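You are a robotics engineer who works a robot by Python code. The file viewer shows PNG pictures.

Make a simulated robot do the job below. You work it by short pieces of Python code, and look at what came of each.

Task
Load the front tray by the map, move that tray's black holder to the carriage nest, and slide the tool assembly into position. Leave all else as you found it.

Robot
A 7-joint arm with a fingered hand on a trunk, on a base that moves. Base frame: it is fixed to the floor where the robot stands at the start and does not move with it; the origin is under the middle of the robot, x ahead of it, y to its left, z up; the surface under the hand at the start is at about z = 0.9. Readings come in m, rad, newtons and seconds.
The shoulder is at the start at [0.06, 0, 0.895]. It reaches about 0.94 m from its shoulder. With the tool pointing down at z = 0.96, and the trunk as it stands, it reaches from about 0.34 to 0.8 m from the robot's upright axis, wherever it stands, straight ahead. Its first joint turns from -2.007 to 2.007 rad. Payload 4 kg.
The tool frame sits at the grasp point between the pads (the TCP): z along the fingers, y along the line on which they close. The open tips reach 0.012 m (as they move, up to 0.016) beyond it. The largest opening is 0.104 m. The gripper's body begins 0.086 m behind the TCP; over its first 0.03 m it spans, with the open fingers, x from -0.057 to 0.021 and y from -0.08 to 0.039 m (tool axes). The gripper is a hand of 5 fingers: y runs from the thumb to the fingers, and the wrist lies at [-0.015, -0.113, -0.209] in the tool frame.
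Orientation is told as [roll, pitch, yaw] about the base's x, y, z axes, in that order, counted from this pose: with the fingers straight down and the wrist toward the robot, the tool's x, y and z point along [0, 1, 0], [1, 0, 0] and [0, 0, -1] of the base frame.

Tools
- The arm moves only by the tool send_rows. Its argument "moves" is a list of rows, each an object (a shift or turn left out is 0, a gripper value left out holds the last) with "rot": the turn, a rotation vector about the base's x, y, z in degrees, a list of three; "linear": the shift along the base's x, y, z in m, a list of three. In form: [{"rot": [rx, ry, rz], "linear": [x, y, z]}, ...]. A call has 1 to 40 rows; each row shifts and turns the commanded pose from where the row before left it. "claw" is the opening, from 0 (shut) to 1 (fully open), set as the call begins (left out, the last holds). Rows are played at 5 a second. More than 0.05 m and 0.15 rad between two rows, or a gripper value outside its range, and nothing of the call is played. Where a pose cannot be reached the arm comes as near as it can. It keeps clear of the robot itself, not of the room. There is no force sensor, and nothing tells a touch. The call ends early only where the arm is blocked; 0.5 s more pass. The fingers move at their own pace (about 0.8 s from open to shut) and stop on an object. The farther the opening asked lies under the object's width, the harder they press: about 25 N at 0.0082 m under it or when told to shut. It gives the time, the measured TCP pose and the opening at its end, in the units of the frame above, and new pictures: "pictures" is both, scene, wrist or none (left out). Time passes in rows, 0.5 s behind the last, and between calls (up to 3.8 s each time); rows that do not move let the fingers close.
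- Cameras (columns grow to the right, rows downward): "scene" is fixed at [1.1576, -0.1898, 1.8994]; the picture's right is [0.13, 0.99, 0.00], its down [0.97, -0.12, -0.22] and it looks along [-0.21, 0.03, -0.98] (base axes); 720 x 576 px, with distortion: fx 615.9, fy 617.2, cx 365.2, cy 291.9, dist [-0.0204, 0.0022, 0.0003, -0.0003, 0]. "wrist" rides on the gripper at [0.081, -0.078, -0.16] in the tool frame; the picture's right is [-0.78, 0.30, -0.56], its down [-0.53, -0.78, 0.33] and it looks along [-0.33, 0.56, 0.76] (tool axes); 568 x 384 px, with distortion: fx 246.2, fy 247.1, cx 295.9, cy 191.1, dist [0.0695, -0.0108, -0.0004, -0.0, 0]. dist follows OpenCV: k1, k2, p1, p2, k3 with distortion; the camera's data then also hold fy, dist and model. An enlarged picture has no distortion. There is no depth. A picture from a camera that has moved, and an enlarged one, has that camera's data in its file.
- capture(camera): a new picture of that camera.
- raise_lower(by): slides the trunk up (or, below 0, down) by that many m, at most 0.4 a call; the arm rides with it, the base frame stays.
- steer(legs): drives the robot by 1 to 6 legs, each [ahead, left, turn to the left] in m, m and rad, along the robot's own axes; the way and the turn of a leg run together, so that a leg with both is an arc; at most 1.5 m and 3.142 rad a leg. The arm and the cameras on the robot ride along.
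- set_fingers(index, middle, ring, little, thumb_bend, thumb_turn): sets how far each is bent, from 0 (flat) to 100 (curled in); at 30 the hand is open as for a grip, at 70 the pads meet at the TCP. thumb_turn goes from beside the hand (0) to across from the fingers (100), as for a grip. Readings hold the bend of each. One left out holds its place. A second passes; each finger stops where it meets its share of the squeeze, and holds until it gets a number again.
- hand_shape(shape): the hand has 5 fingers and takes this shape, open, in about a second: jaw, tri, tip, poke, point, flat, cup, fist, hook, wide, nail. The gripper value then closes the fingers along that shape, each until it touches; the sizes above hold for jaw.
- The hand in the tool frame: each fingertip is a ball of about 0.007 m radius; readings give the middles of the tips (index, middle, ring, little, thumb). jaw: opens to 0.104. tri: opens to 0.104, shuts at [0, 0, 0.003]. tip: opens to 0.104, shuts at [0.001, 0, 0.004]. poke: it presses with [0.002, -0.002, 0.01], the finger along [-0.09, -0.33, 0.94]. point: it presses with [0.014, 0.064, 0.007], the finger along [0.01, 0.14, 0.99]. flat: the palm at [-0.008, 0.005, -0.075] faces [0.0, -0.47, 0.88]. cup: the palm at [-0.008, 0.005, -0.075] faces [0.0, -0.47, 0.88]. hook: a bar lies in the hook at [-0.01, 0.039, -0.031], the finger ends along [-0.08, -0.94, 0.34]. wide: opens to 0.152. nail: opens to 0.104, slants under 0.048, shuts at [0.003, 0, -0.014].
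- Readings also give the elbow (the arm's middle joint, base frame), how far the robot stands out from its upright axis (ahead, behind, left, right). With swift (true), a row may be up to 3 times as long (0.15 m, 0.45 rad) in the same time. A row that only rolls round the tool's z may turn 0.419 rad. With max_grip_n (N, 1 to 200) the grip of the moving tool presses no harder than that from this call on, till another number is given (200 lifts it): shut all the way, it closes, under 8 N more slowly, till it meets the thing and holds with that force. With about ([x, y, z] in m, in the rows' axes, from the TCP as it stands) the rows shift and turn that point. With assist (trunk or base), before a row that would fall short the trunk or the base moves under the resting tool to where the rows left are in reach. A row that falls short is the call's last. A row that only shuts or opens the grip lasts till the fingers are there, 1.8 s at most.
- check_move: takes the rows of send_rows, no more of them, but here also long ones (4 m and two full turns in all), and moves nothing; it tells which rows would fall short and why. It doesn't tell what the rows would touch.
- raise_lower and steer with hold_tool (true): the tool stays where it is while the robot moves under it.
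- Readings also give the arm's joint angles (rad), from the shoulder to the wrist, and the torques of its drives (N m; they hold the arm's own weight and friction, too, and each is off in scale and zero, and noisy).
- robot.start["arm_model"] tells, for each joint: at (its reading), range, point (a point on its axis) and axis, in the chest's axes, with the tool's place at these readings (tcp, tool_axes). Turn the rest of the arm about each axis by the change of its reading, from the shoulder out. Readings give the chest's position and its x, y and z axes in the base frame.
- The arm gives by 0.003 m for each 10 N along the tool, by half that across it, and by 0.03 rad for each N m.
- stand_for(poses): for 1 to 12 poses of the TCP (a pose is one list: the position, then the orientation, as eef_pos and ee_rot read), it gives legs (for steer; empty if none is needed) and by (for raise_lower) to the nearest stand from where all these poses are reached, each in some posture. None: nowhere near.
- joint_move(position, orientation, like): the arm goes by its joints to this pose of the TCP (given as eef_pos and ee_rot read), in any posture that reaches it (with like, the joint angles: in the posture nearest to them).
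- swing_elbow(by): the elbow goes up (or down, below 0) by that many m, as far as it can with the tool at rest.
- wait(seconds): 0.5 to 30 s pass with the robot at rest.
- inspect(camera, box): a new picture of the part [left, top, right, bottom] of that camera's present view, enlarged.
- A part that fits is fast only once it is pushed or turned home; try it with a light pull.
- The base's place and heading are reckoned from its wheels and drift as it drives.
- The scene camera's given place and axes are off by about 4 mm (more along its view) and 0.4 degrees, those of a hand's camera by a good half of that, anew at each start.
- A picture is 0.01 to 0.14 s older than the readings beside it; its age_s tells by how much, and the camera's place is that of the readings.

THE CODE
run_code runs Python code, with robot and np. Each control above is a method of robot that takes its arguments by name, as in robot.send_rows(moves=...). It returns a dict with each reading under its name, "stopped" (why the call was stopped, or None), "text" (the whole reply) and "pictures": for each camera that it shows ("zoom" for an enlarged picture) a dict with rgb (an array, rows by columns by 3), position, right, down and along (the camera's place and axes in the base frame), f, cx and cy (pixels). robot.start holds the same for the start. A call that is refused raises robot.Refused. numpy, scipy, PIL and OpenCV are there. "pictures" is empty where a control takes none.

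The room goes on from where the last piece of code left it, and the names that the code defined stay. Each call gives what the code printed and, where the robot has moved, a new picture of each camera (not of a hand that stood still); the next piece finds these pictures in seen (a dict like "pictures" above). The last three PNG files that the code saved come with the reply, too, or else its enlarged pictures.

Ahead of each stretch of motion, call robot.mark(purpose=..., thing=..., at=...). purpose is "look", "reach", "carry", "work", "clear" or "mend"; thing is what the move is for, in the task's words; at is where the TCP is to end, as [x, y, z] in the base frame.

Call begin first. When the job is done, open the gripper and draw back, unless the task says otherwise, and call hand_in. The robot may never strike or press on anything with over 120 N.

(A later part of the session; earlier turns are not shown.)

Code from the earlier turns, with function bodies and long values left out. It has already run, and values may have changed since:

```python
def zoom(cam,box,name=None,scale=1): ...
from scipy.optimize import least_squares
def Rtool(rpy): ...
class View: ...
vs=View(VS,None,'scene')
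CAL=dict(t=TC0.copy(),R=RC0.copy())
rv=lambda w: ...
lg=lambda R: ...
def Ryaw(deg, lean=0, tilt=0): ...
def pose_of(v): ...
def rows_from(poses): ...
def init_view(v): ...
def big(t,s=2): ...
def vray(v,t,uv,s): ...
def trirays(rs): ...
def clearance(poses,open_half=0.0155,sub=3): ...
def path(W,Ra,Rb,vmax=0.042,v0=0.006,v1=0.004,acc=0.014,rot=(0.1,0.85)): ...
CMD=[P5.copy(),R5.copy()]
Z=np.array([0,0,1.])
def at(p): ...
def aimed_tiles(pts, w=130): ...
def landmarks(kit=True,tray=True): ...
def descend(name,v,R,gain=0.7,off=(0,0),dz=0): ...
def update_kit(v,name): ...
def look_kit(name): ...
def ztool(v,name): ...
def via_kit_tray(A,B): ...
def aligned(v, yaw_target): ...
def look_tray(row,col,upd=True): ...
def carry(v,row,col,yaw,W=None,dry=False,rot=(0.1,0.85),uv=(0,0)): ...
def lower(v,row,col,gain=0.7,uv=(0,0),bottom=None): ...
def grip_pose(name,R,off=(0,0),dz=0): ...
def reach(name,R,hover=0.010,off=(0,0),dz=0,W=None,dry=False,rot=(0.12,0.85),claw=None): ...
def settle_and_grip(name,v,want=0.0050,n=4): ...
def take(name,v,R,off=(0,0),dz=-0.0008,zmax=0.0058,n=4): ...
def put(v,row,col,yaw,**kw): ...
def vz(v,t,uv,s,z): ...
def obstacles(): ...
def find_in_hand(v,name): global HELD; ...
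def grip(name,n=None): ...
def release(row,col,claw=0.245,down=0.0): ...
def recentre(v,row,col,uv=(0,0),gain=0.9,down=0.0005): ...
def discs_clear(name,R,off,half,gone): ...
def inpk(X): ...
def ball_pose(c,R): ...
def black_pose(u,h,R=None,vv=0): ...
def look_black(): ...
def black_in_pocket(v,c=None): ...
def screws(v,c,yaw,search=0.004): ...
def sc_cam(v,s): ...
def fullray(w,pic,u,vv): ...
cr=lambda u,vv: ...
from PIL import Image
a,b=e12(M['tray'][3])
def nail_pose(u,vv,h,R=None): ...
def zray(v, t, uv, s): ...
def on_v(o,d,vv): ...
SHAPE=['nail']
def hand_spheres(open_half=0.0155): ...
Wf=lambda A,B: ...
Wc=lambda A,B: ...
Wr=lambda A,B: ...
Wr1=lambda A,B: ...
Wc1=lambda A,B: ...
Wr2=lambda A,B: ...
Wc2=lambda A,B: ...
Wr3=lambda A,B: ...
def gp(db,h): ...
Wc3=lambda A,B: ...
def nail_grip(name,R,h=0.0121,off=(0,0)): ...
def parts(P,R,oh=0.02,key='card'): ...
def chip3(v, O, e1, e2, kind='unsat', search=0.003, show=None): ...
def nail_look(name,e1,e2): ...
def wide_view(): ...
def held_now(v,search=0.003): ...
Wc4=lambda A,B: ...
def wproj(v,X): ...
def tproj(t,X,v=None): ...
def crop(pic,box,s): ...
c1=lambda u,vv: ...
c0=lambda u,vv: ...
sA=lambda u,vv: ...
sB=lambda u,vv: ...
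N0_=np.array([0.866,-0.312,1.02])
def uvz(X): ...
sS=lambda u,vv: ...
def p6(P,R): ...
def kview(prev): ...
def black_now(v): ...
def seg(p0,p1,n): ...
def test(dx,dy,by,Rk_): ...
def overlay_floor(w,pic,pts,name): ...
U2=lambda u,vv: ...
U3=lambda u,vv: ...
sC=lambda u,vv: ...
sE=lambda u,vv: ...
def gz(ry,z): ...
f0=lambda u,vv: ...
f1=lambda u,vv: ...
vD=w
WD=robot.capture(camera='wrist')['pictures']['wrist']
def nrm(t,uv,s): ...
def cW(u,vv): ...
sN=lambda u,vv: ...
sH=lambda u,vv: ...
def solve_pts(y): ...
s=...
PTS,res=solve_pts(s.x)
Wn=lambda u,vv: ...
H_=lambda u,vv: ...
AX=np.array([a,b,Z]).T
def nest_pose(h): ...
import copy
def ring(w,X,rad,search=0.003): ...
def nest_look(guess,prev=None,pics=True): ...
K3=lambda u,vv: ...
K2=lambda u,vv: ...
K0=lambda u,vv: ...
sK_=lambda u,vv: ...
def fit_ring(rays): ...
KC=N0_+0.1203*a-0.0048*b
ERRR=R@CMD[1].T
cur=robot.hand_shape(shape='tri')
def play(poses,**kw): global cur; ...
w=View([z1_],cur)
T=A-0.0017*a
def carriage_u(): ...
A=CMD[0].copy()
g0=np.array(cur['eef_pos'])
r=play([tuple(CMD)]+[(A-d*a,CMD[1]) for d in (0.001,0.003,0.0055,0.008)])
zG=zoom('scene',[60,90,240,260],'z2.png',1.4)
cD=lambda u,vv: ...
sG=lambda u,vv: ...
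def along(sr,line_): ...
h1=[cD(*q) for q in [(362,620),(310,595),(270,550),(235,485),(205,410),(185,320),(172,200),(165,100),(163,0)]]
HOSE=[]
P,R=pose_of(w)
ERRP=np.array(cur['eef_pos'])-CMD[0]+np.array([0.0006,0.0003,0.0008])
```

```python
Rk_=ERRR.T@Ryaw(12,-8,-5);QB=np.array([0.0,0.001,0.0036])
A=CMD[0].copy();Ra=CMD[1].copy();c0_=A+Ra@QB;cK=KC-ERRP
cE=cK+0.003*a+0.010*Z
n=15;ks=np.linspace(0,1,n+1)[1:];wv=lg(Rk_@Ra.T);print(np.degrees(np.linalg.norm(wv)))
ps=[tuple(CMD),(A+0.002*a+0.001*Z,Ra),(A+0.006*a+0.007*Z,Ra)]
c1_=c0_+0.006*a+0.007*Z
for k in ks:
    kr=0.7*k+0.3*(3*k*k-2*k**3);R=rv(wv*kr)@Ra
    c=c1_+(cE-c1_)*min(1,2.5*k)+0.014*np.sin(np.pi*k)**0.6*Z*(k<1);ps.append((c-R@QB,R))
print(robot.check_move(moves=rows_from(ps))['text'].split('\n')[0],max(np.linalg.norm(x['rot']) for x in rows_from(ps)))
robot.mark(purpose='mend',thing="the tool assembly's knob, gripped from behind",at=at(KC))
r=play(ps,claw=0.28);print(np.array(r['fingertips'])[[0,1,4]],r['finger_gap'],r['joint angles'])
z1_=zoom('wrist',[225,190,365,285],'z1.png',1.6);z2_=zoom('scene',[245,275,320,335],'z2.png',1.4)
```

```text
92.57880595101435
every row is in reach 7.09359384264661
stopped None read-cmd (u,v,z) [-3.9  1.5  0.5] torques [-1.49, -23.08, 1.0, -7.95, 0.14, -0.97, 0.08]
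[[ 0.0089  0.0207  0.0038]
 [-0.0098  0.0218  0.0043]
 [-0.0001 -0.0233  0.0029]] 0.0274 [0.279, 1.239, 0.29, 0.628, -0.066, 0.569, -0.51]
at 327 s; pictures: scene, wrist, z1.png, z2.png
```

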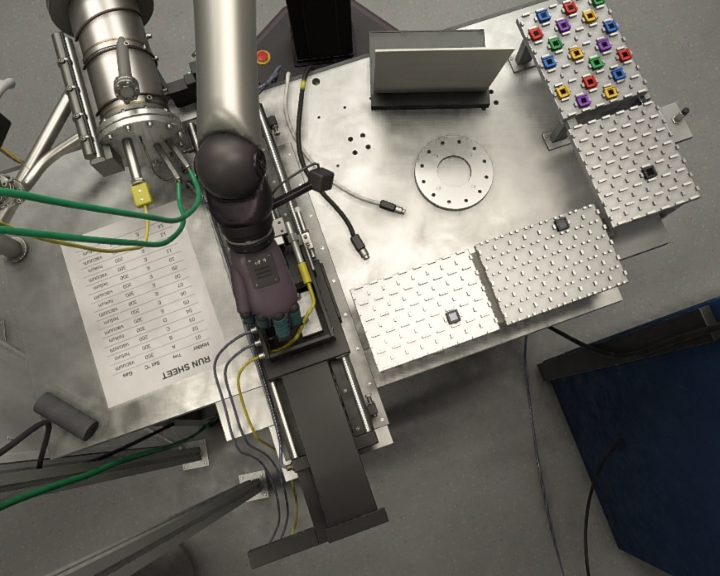

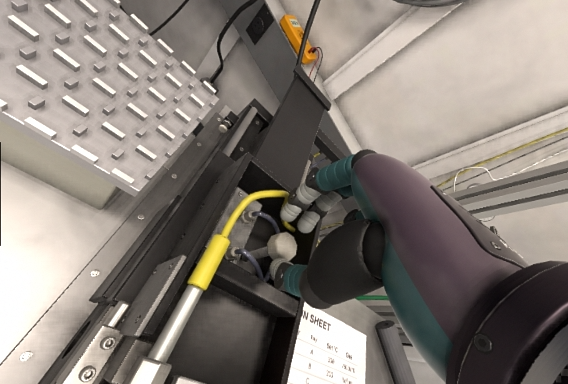

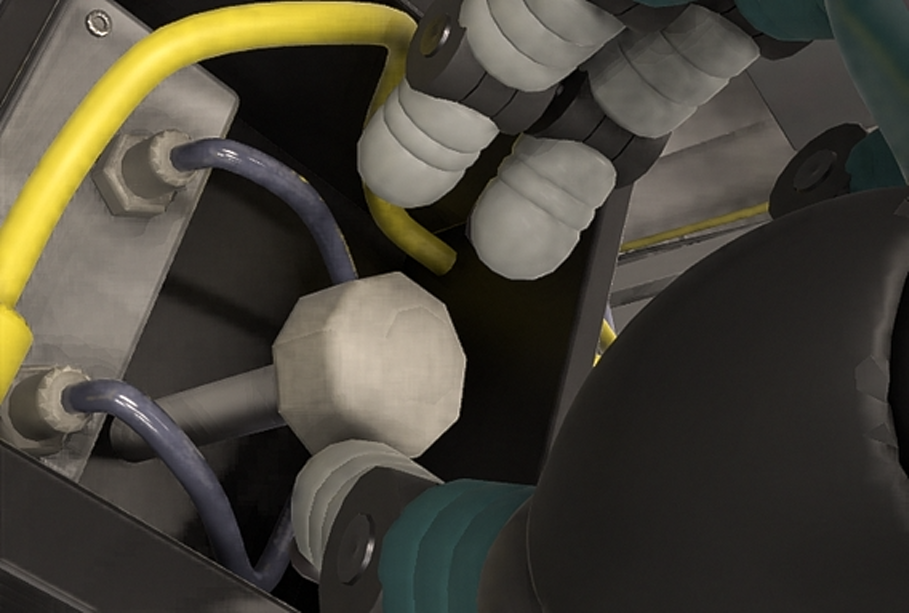

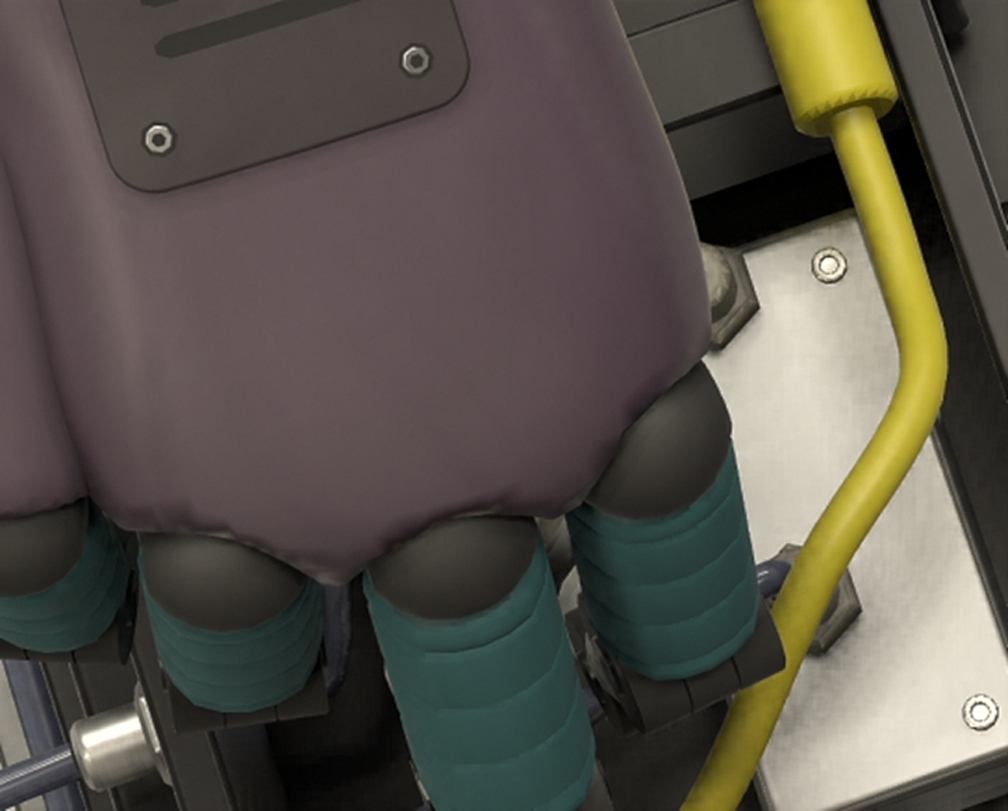

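```python
X,e=trirays([sK_(992,186),K2(68,695)]);print('plate screw',uvz(X),e);CAR2={'d1':PTS['d1'],'d2':PTS['d2']}
def knob_look(trav=0.0):
    w=View([zoom('wrist',[60,315,160,383]),z1_],cur);init_view(w);w.p=w.p+np.array([0.0006,0.0003,0.0008])
    N=[];X=[]
    for k,x in CAR2.items():
        Y=ring(w,x-trav*a,0.002,0.003);q=(Y-w.p)@w.C;N.append(q[:2]/q[2]);X.append(x-trav*a)
    return w,N,X
w,N,X=knob_look()
def UV(u,vv,z): return np.r_[(N0_+u*1e-3*a+vv*1e-3*b)[:2],z*1e-3]
N+=[nrm(z1_,(72,398),1.6),nrm(z1_,(178,158),1.6),nrm(z1_,(410,345),1.6)];X+=[UV(105.2,22.5,1020.2),UV(141.3,22.2,1020.7),UV(120.3,-4.8,1049.3)]
X=np.array(X);N=np.array(N);wt=np.array([1,1,.3,.3,.2])[:,None];Rt=Rtool(cur['ee_rot']);Cp=Rt@CAL['R'];pp=w.p.copy()
def E(y): q=(X-y[:3])@(Cp@rv(y[3:]));return (q[:,:2]/q[:,2:3]-N)*q[:,2:3]
s=least_squares(lambda y:np.r_[(E(y)*wt).ravel()/0.0001,(y[:3]-pp)/0.002,y[3:]/0.004],np.r_[pp,0,0,0],x_scale=0.001);print((E(s.x)*1e3).round(2).ravel(),(s.x[:3]-pp)*1e3)
w.p=s.x[:3];w.C=Cp@rv(s.x[3:]);P,R=pose_of(w)
for i in (0,1,4): print(i,uvz(P+R@np.array(cur['fingertips'][i])))
```

```text
plate screw [ 121.    43.  1068.1] [5.3, 5.3]
Traceback (most recent call last):
  File "code185", line 8, in <module>
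    w,N,X=knob_look()
          ~~~~~~~~~^^
  File "code185", line 6, in knob_look
    Y=ring(w,x-trav*a,0.002,0.003);q=(Y-w.p)@w.C;N.append(q[:2]/q[2]);X.append(x-trav*a)
                                      ~^~~~
TypeError: unsupported operand type(s) for -: 'NoneType' and 'float'
at 327 s; pictures: 1782_zoom.png
```

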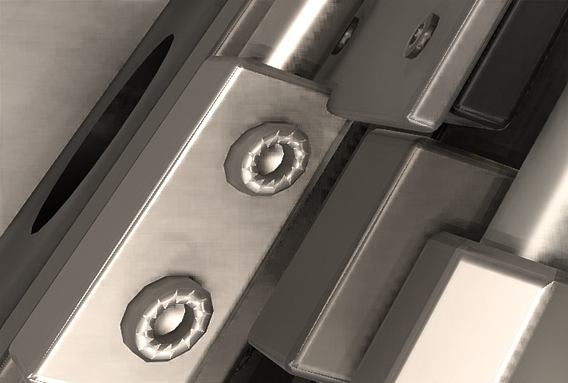

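```python
zd=zoom('wrist',[60,315,160,383])
w=View([zd,z1_],cur);init_view(w);w.p=w.p+np.array([0.0006,0.0003,0.0008])
def UV(u,vv,z): return np.r_[(N0_+u*1e-3*a+vv*1e-3*b)[:2],z*1e-3]
N=[nrm(zd,(174,325),1),nrm(zd,(276,164),1),nrm(z1_,(72,398),1.6),nrm(z1_,(178,158),1.6),nrm(z1_,(410,345),1.6)];X=[PTS['d1'],PTS['d2'],UV(105.2,22.5,1020.2),UV(141.3,22.2,1020.7),UV(120.3,-4.8,1049.3)]
X=np.array(X);N=np.array(N);wt=np.array([1,1,.3,.3,.2])[:,None];Rt=Rtool(cur['ee_rot']);Cp=Rt@CAL['R'];pp=w.p.copy()
def E(y): q=(X-y[:3])@(Cp@rv(y[3:]));return (q[:,:2]/q[:,2:3]-N)*q[:,2:3]
s=least_squares(lambda y:np.r_[(E(y)*wt).ravel()/0.0001,(y[:3]-pp)/0.002,y[3:]/0.004],np.r_[pp,0,0,0],x_scale=0.001);print((E(s.x)*1e3).round(2).ravel(),(s.x[:3]-pp)*1e3)
w.p=s.x[:3];w.C=Cp@rv(s.x[3:]);P,R=pose_of(w)
for i in (0,1,4): print(i,uvz(P+R@np.array(cur['fingertips'][i])))
Image.fromarray(big(z1_,1)).save('a.png')
```

```text
[ 0.01  0.1   0.02 -0.13 -0.81  0.07 -0.08 -0.21  1.32  1.2 ] [ 0.308  -0.3709 -0.5991]
0 [ 143.3    4.8 1049.3]
1 [ 144.5  -13.8 1051.4]
4 [  99.4   -4.6 1047.4]
at 327 s; pictures: a.png
```

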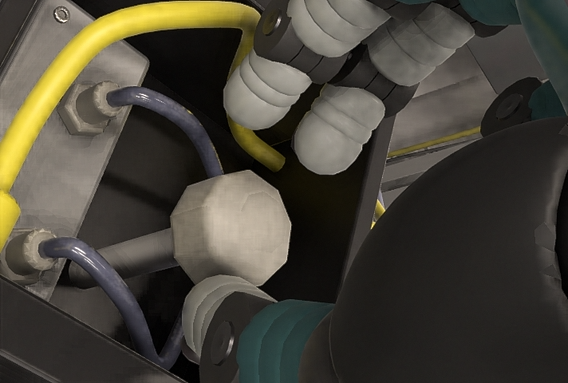

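```python
A=CMD[0].copy();T=A+0.0011*a-0.0003*b-0.0107*Z;Rp=CMD[1].copy()
r=play([tuple(CMD),(np.r_[T[:2],A[2]*0.72+T[2]*0.28],Rp),(np.r_[T[:2],A[2]*0.25+T[2]*0.75],Rp),(T,Rp)]);print(np.array(r['fingertips'])[[0,1,4]])
T2=T-0.002*a
r=play([tuple(CMD),(T2,Rp),(T2,Rp)],claw=0.13,max_grip_n=35);print(np.array(r['fingertips'])[[0,1,4]],r['finger_gap'])
zoom('wrist',[225,190,365,285],'z1.png',1.6)
robot.mark(purpose='work',thing='slide the tool assembly into position',at=at(KC-0.245*a))
A=CMD[0].copy();g0=np.array(cur['eef_pos']);PULL0=A.copy()
r=play([tuple(CMD)]+[(A-d*a,Rp) for d in (0.001,0.003,0.0055,0.008)]);print(np.array(r['fingertips'])[[0,1,4]],r['finger_gap'],'moved',((np.array(r['eef_pos'])-g0)@AX*1e3).round(1))
zoom('wrist',[225,190,365,285],'z2.png',1.6);z2_=zoom('scene',[245,275,320,335],'z3.png',1.4)
```

```text
stopped None read-cmd (u,v,z) [-5.2  1.1 -0.3] torques [-1.86, -22.41, 2.0, -7.42, 0.38, -1.07, 0.0]
[[ 0.0089  0.0207  0.0038]
 [-0.0098  0.0218  0.0043]
 [-0.0001 -0.0233  0.0029]]
stopped None read-cmd (u,v,z) [-4.6  2.8 -1.2] torques [-2.24, -24.51, 1.76, -9.47, 0.41, -2.07, 0.08]
[[ 0.0085  0.0108  0.0037]
 [-0.0088  0.0135  0.0027]
 [ 0.0012 -0.0171  0.0019]] 0.0193
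stopped None read-cmd (u,v,z) [-1.2  2.2  0.4] torques [-0.01, -24.0, 0.69, -6.48, 0.01, -0.13, 0.03]
[[ 0.0095  0.0142  0.0039]
 [-0.0094  0.0162  0.0034]
 [ 0.0008 -0.0152  0.0023]] 0.0175 moved [-4.6 -0.5  1.6]
at 331 s; pictures: scene, wrist, z1.png, z2.png, z3.png
```

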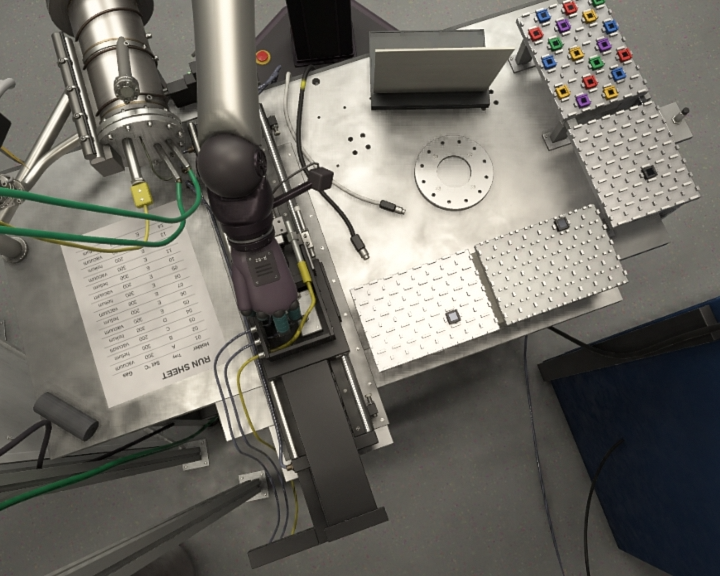

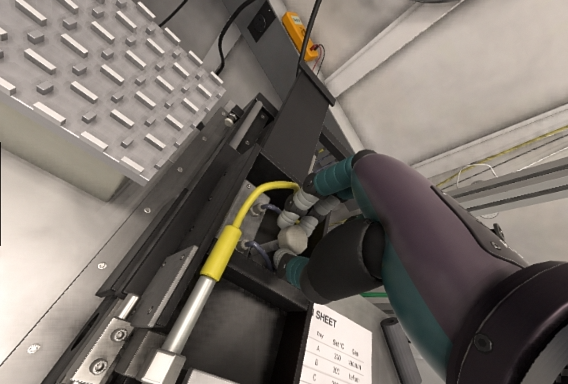

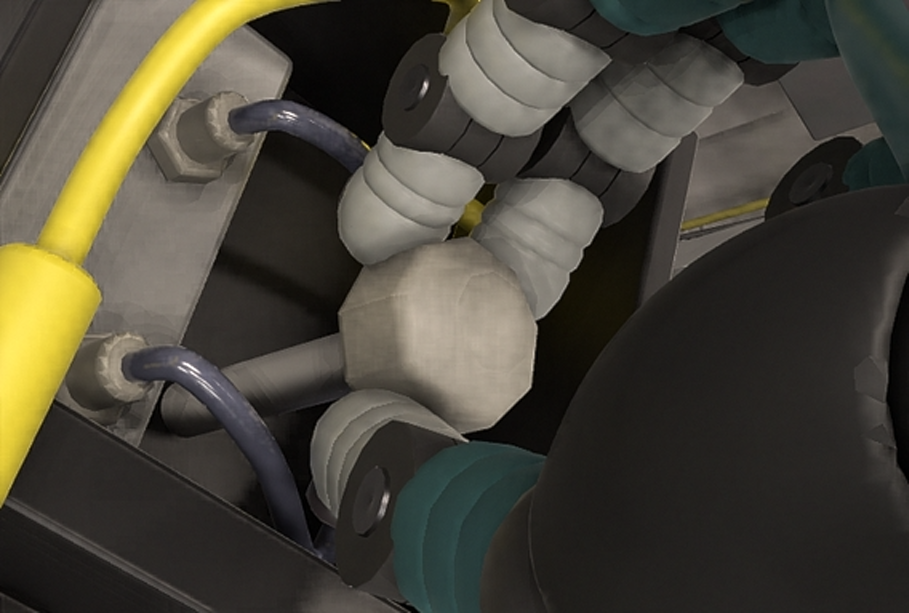

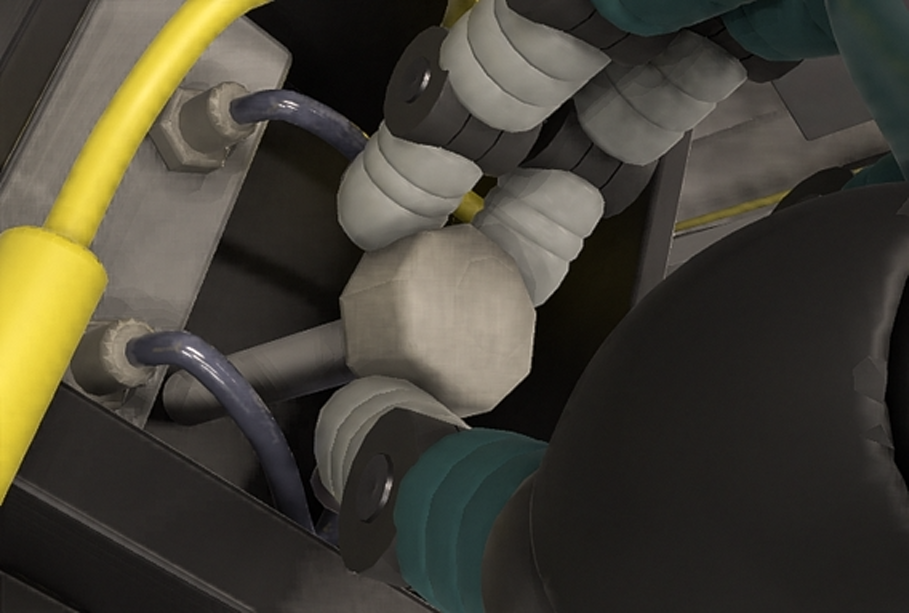

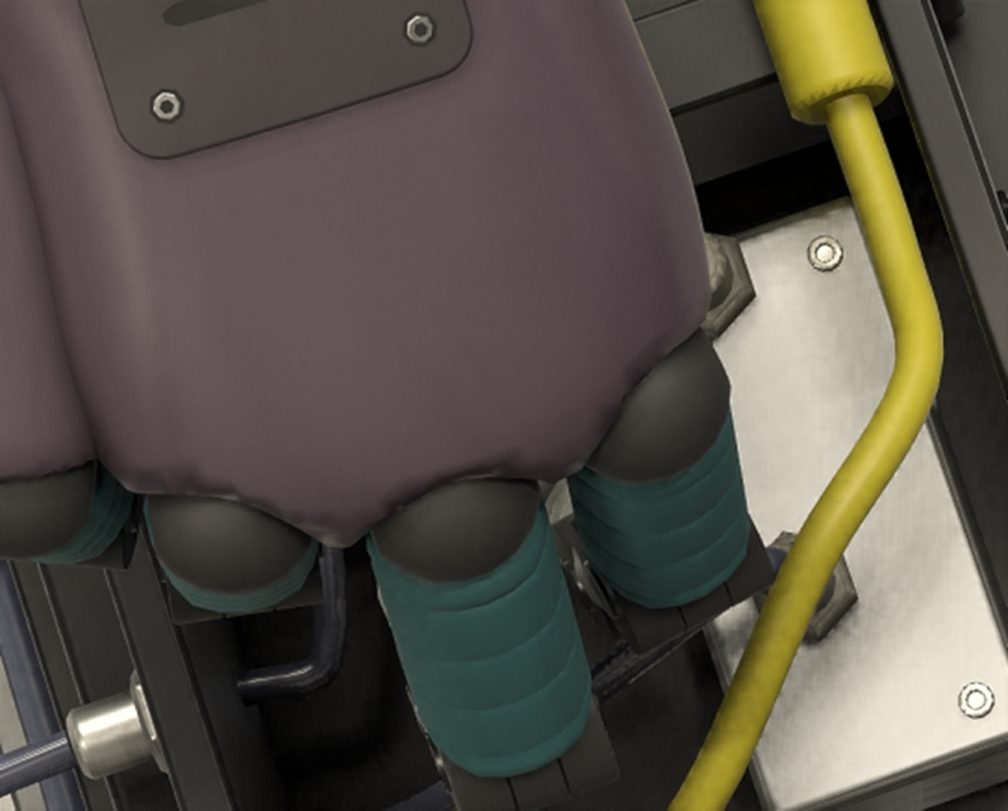

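```python
A=CMD[0].copy();D_=0.222
ps=path([A,A-D_*a],Rp,Rp,vmax=0.013,v0=0.002,v1=0.002,acc=0.002);print(len(ps),robot.check_move(moves=rows_from(ps))['text'].split('\n')[0])
r=play(ps);print(np.array(r['fingertips'])[[0,1,4]],r['finger_gap'],'moved',((np.array(r['eef_pos'])-g0)@AX*1e3).round(1),r['joint angles'])
zoom('wrist',[225,190,365,285],'z2.png',1.6);zE2=zoom('scene',[190,50,340,170],'z3.png',1.6)
```

```text
25 every row is in reach
stopped None read-cmd (u,v,z) [-1.9  3.7 -0.1] torques [0.6, -16.88, 1.99, -3.82, 0.0, -0.11, -0.01]
[[ 0.0087  0.0131  0.0038]
 [-0.009   0.015   0.0027]
 [ 0.0006 -0.0149  0.0023]] 0.0173 moved [-227.3    0.9    1.1] [0.794, 0.787, 0.562, 1.696, -0.07, 0.077, -0.709]
at 336 s; pictures: scene, wrist, z2.png, z3.png
```

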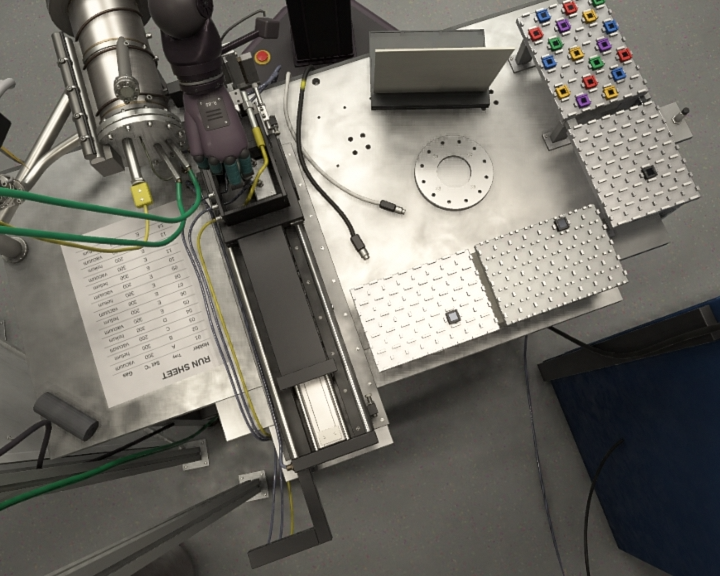

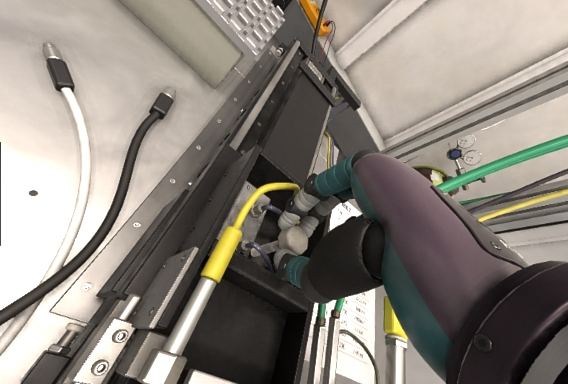

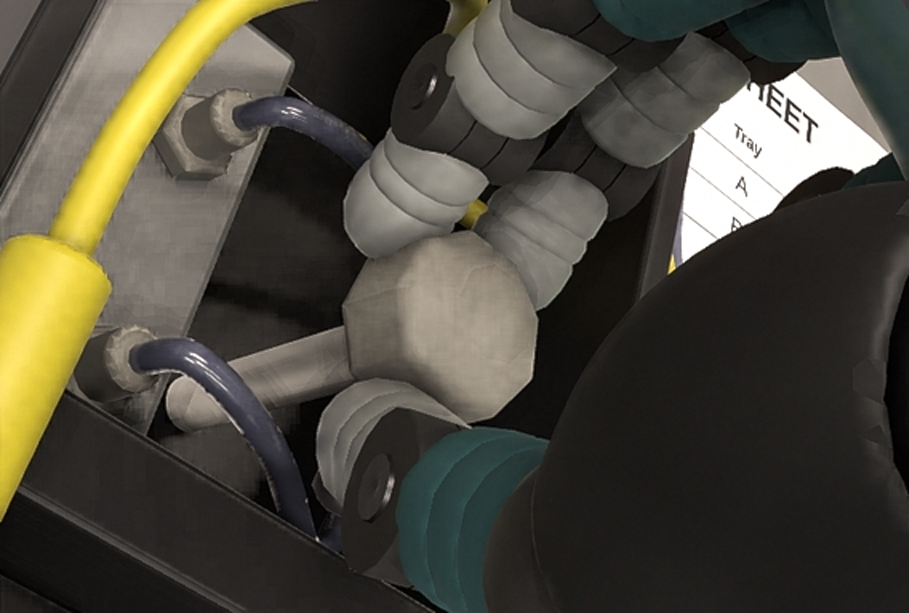

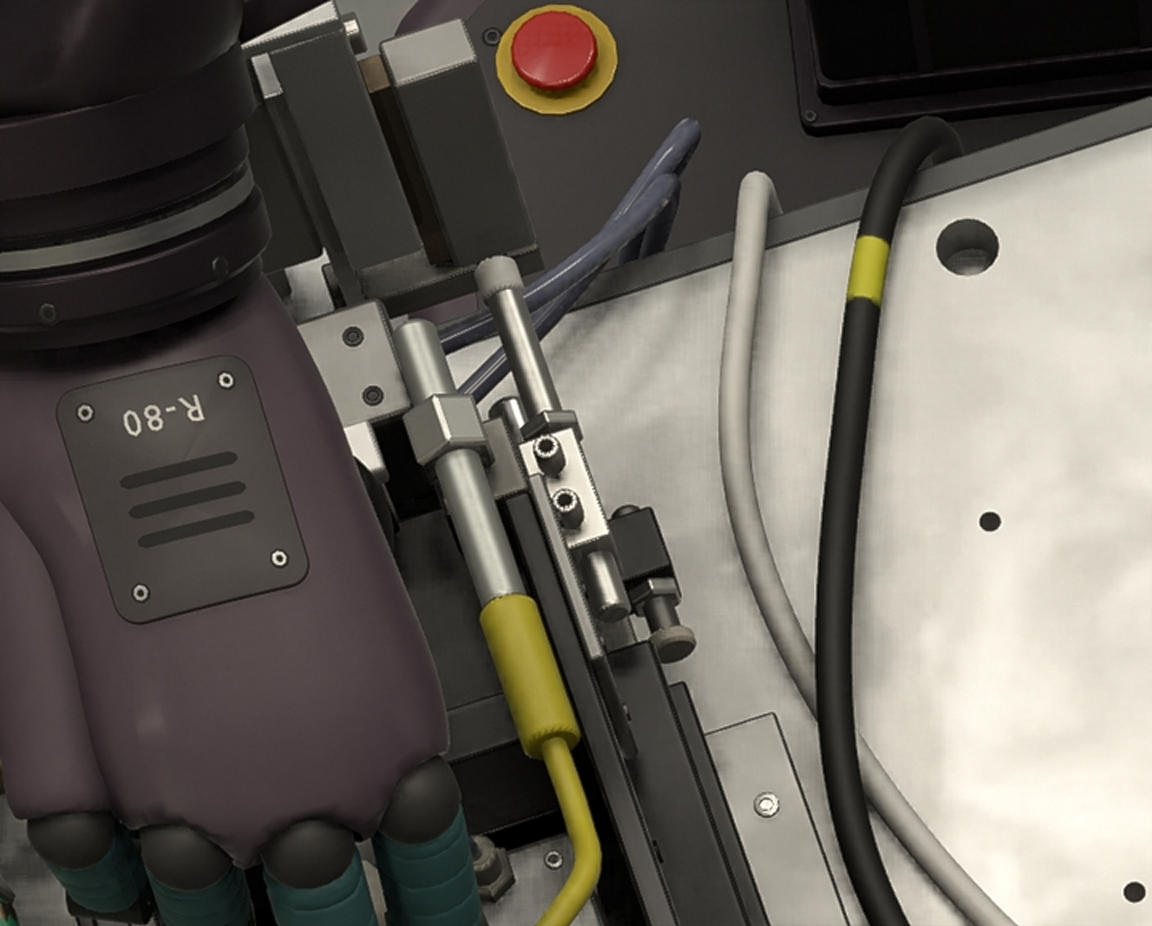

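```python
def travel(guess):
    sv=copy.copy(vs);sv.t=[zoom('scene',[205,70,295,142])];out=[]
    for k in ('Lf','Lb','d1','d2'):
        Y=ring(sv,PTS[k]-guess*a,0.002,0.004)
        if Y is not None: out.append(((PTS[k]-Y)@a,(Y-PTS[k])@b))
    print('travel',(np.array(out)*1e3).round(1).tolist());return float(np.median(np.array(out)[:,0]))
t0_=travel(0.225)
rem=0.2455-t0_;A=CMD[0].copy()
ps=path([A,A-rem*a],Rp,Rp,vmax=0.004,v0=0.0015,v1=0.001,acc=0.001);print(rem,len(ps),robot.check_move(moves=rows_from(ps))['text'].split('\n')[0])
r=play(ps);print(np.array(r['fingertips'])[[0,1,4]],r['finger_gap'],r['joint angles'])
t1_=travel(t0_+rem-0.002)
zE2=zoom('scene',[205,60,315,148],'z3.png',1.6);zoom('wrist',[20,290,160,384],'z2.png',1.6);
```

```text
travel [[224.0, 0.0], [224.0, 0.1], [223.8, -0.3], [224.1, 0.0]]
0.02149999999999999 10 every row is in reach
stopped None read-cmd (u,v,z) [-0.4  2.6  0.7] torques [1.76, -16.5, 1.55, -3.87, -0.1, -0.37, -0.08]
[[ 0.0087  0.0131  0.0038]
 [-0.0099  0.0151  0.0036]
 [ 0.0006 -0.0149  0.0023]] 0.0182 [0.862, 0.768, 0.604, 1.761, -0.08, 0.056, -0.728]
travel [[244.4, 0.0], [244.4, 0.0], [244.2, -0.2], [245.2, -0.1]]
at 338 s; pictures: scene, wrist, z3.png, z2.png
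```

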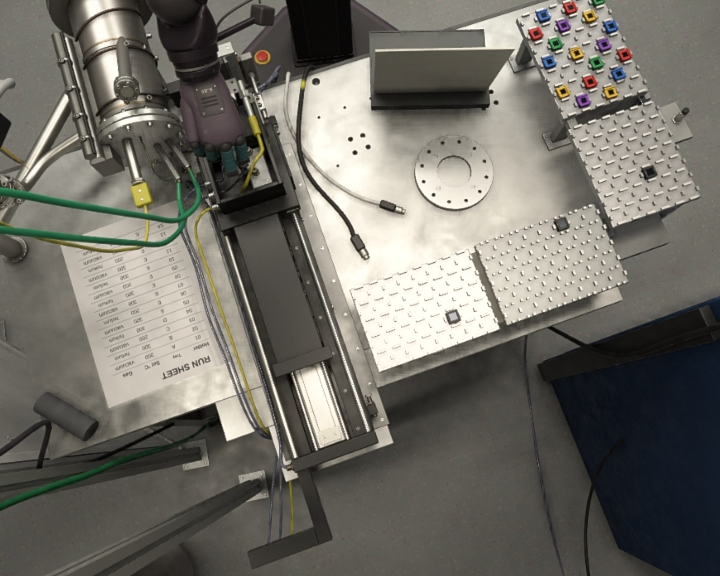

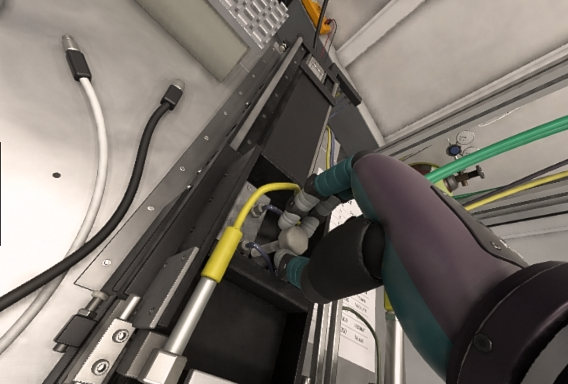

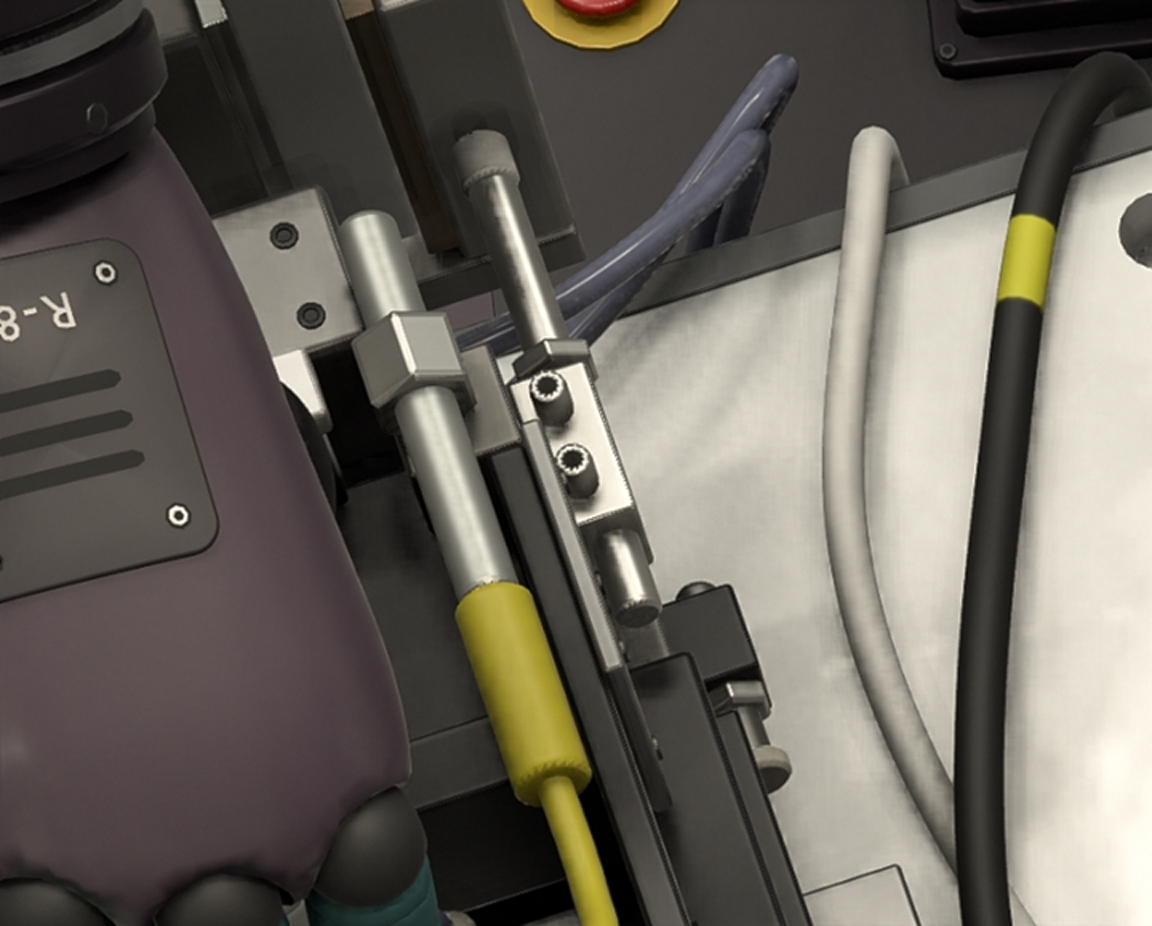

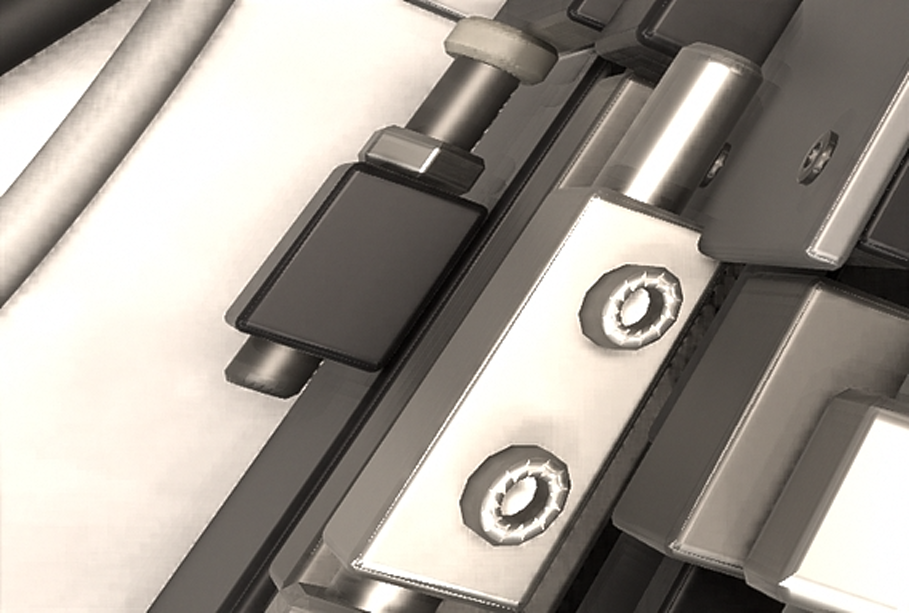

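```python
A=CMD[0].copy()
r=play([tuple(CMD)]+[(A-d*a,Rp) for d in (0.0012,0.0026,0.004)]);print(np.array(r['fingertips'])[[0,1,4]],r['finger_gap'])
t2_=travel(0.246)
zE2=zoom('scene',[205,60,315,148],'z3.png',1.6);zoom('wrist',[60,265,160,333],'z2.png',1.6);
```

```text
stopped None read-cmd (u,v,z) [2.4 2.5 1.1] torques [3.29, -16.41, -0.22, -2.15, -0.15, 0.6, -0.11]
[[ 0.0088  0.0154  0.0038]
 [-0.0103  0.016   0.0031]
 [-0.0006 -0.0127  0.0023]] 0.0184
travel [[244.6, 0.0], [244.6, 0.0], [244.4, -0.2], [244.8, 0.4]]
at 339 s; pictures: scene, wrist, z3.png, z2.png
```

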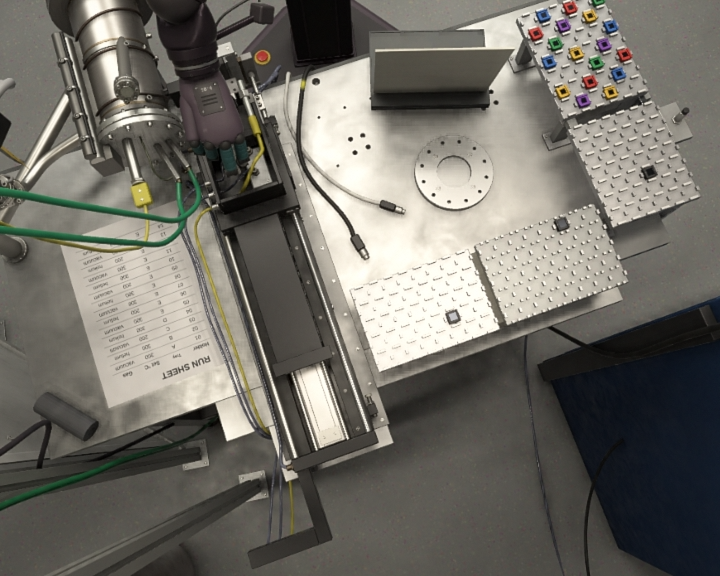

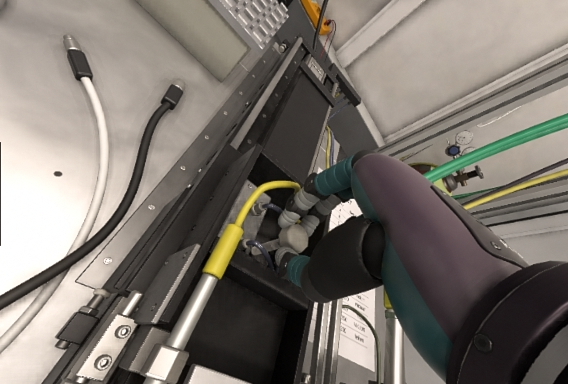

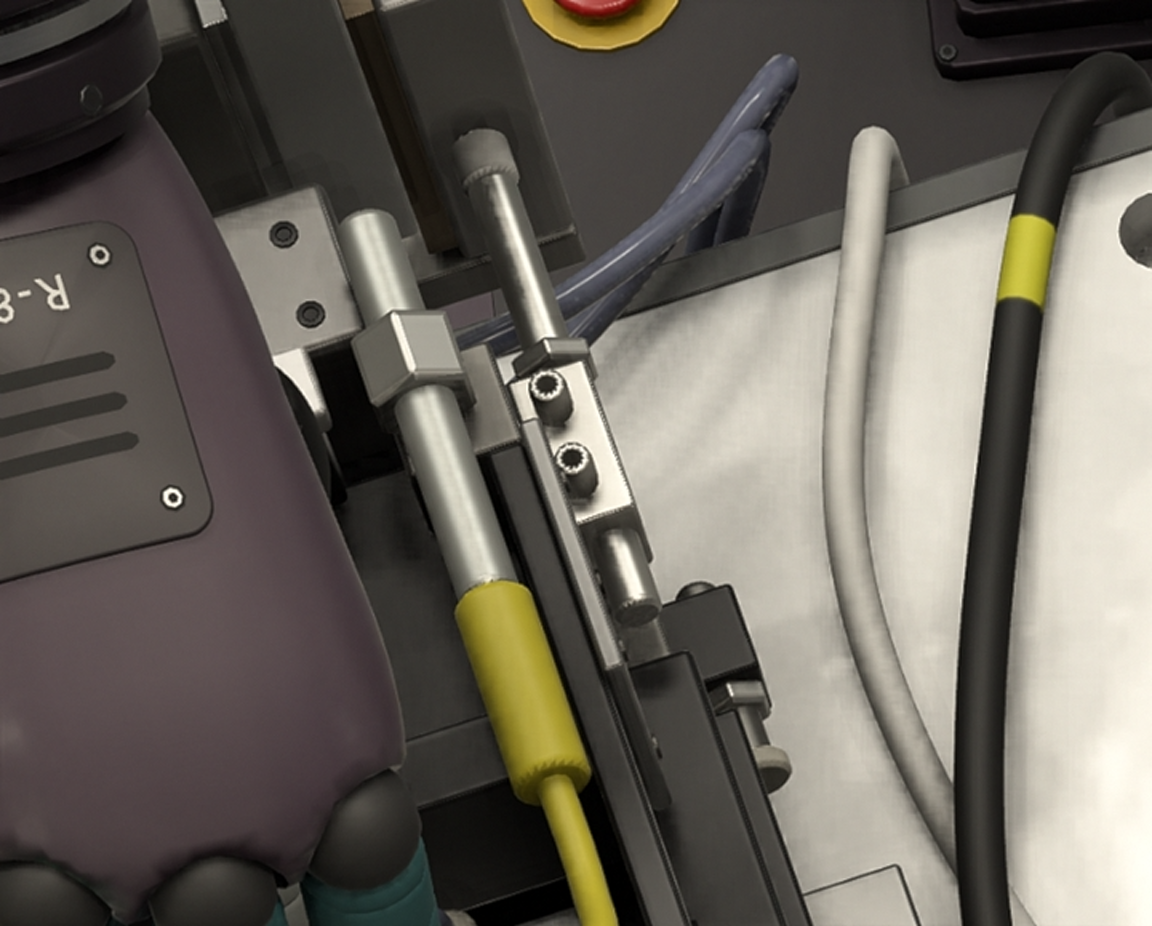

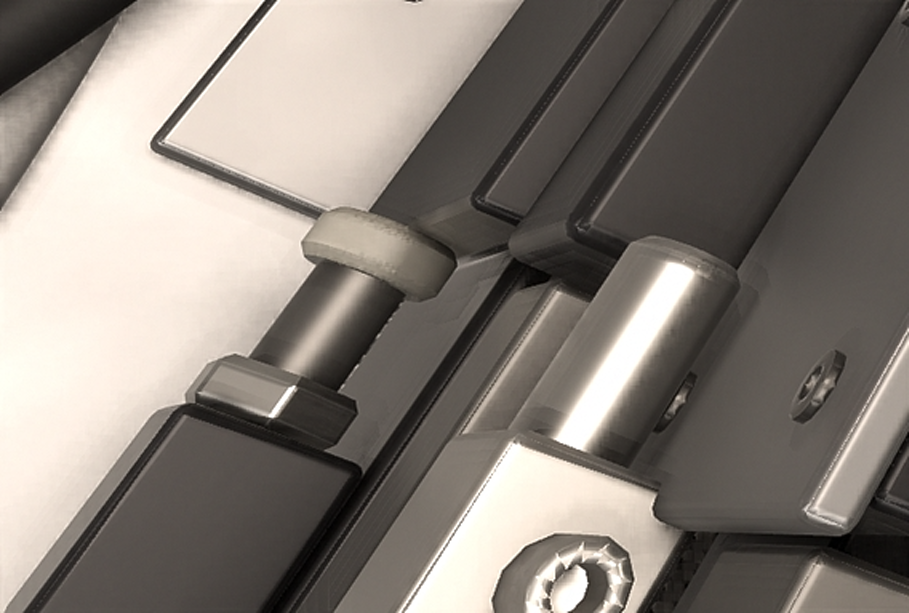

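```python
A=CMD[0].copy()
E_=np.array([0.72,-0.215,1.17])
robot.mark(purpose='clear',thing="the tool assembly's knob",at=at(E_))
r=play([tuple(CMD),(A+0.003*a,Rp),(A+0.007*a,Rp)]);print(np.array(r['fingertips'])[[0,1,4]])
A=CMD[0].copy()
ps=[tuple(CMD),(A+0.0015*a,Rp),(A+0.003*a,Rp),(A+0.0032*a+0.003*Z,Rp),(A+0.003*a+0.011*Z,Rp),(A+0.002*a+0.026*Z,Rp),(A+0.002*a+0.046*Z+0.002*b,Rp),(A+0.002*a+0.066*Z+0.008*b,Rp)]
r=play(ps,claw=0.27);print(r['joint angles'])
travel(0.2446)
A=CMD[0].copy();Re=Ryaw(5,0,-5)
ps=path([A,A+0.03*Z+0.02*b,E_],Rp,Re,v0=0.012,vmax=0.035)
print(len(ps),clearance(ps,0.06),robot.check_move(moves=rows_from(ps))['text'].split('\n')[0])
r=play(ps,claw=1.0);print(r['joint angles'],r['finger_gap'])
travel(0.2446)
zN_=zoom('scene',[195,60,265,116],'z1.png',1.6)
zT_=zoom('scene',[505,0,665,128],'z2.png',1.6)
```

```text
stopped None read-cmd (u,v,z) [-2.7  3.1  1.2] torques [0.15, -15.93, 1.37, -4.34, -0.01, -0.3, -0.04]
[[ 0.0095  0.0111  0.0035]
 [-0.0077  0.0153  0.0032]
 [ 0.0001 -0.0153  0.0013]]
stopped None read-cmd (u,v,z) [-5.3  3.6  0.9] torques [-1.06, -13.84, 2.83, -6.12, 0.12, -1.02, 0.02]
[0.876, 0.621, 0.641, 1.747, -0.045, 0.197, -0.682]
travel [[244.4, 0.3], [244.6, 0.3], [244.3, -0.2], [244.7, 0.3]]
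8 {'card': 107.3, 'tray': 405.3, 'tray2': 425.6, 'table': 182.8, 'stop': 8.6} every row is in reach
stopped None read-cmd (u,v,z) [-2.8  0.7  2.3] torques [-1.44, -10.39, 0.93, -7.21, 0.14, -0.97, 0.06]
[0.572, 0.328, 0.492, 1.876, 0.054, 0.251, -0.293] 0.1041
travel [[244.6, -0.0], [244.6, 0.0], [244.3, -0.2], [244.8, 0.3]]
at 345 s; pictures: scene, wrist, z1.png, z2.png
```

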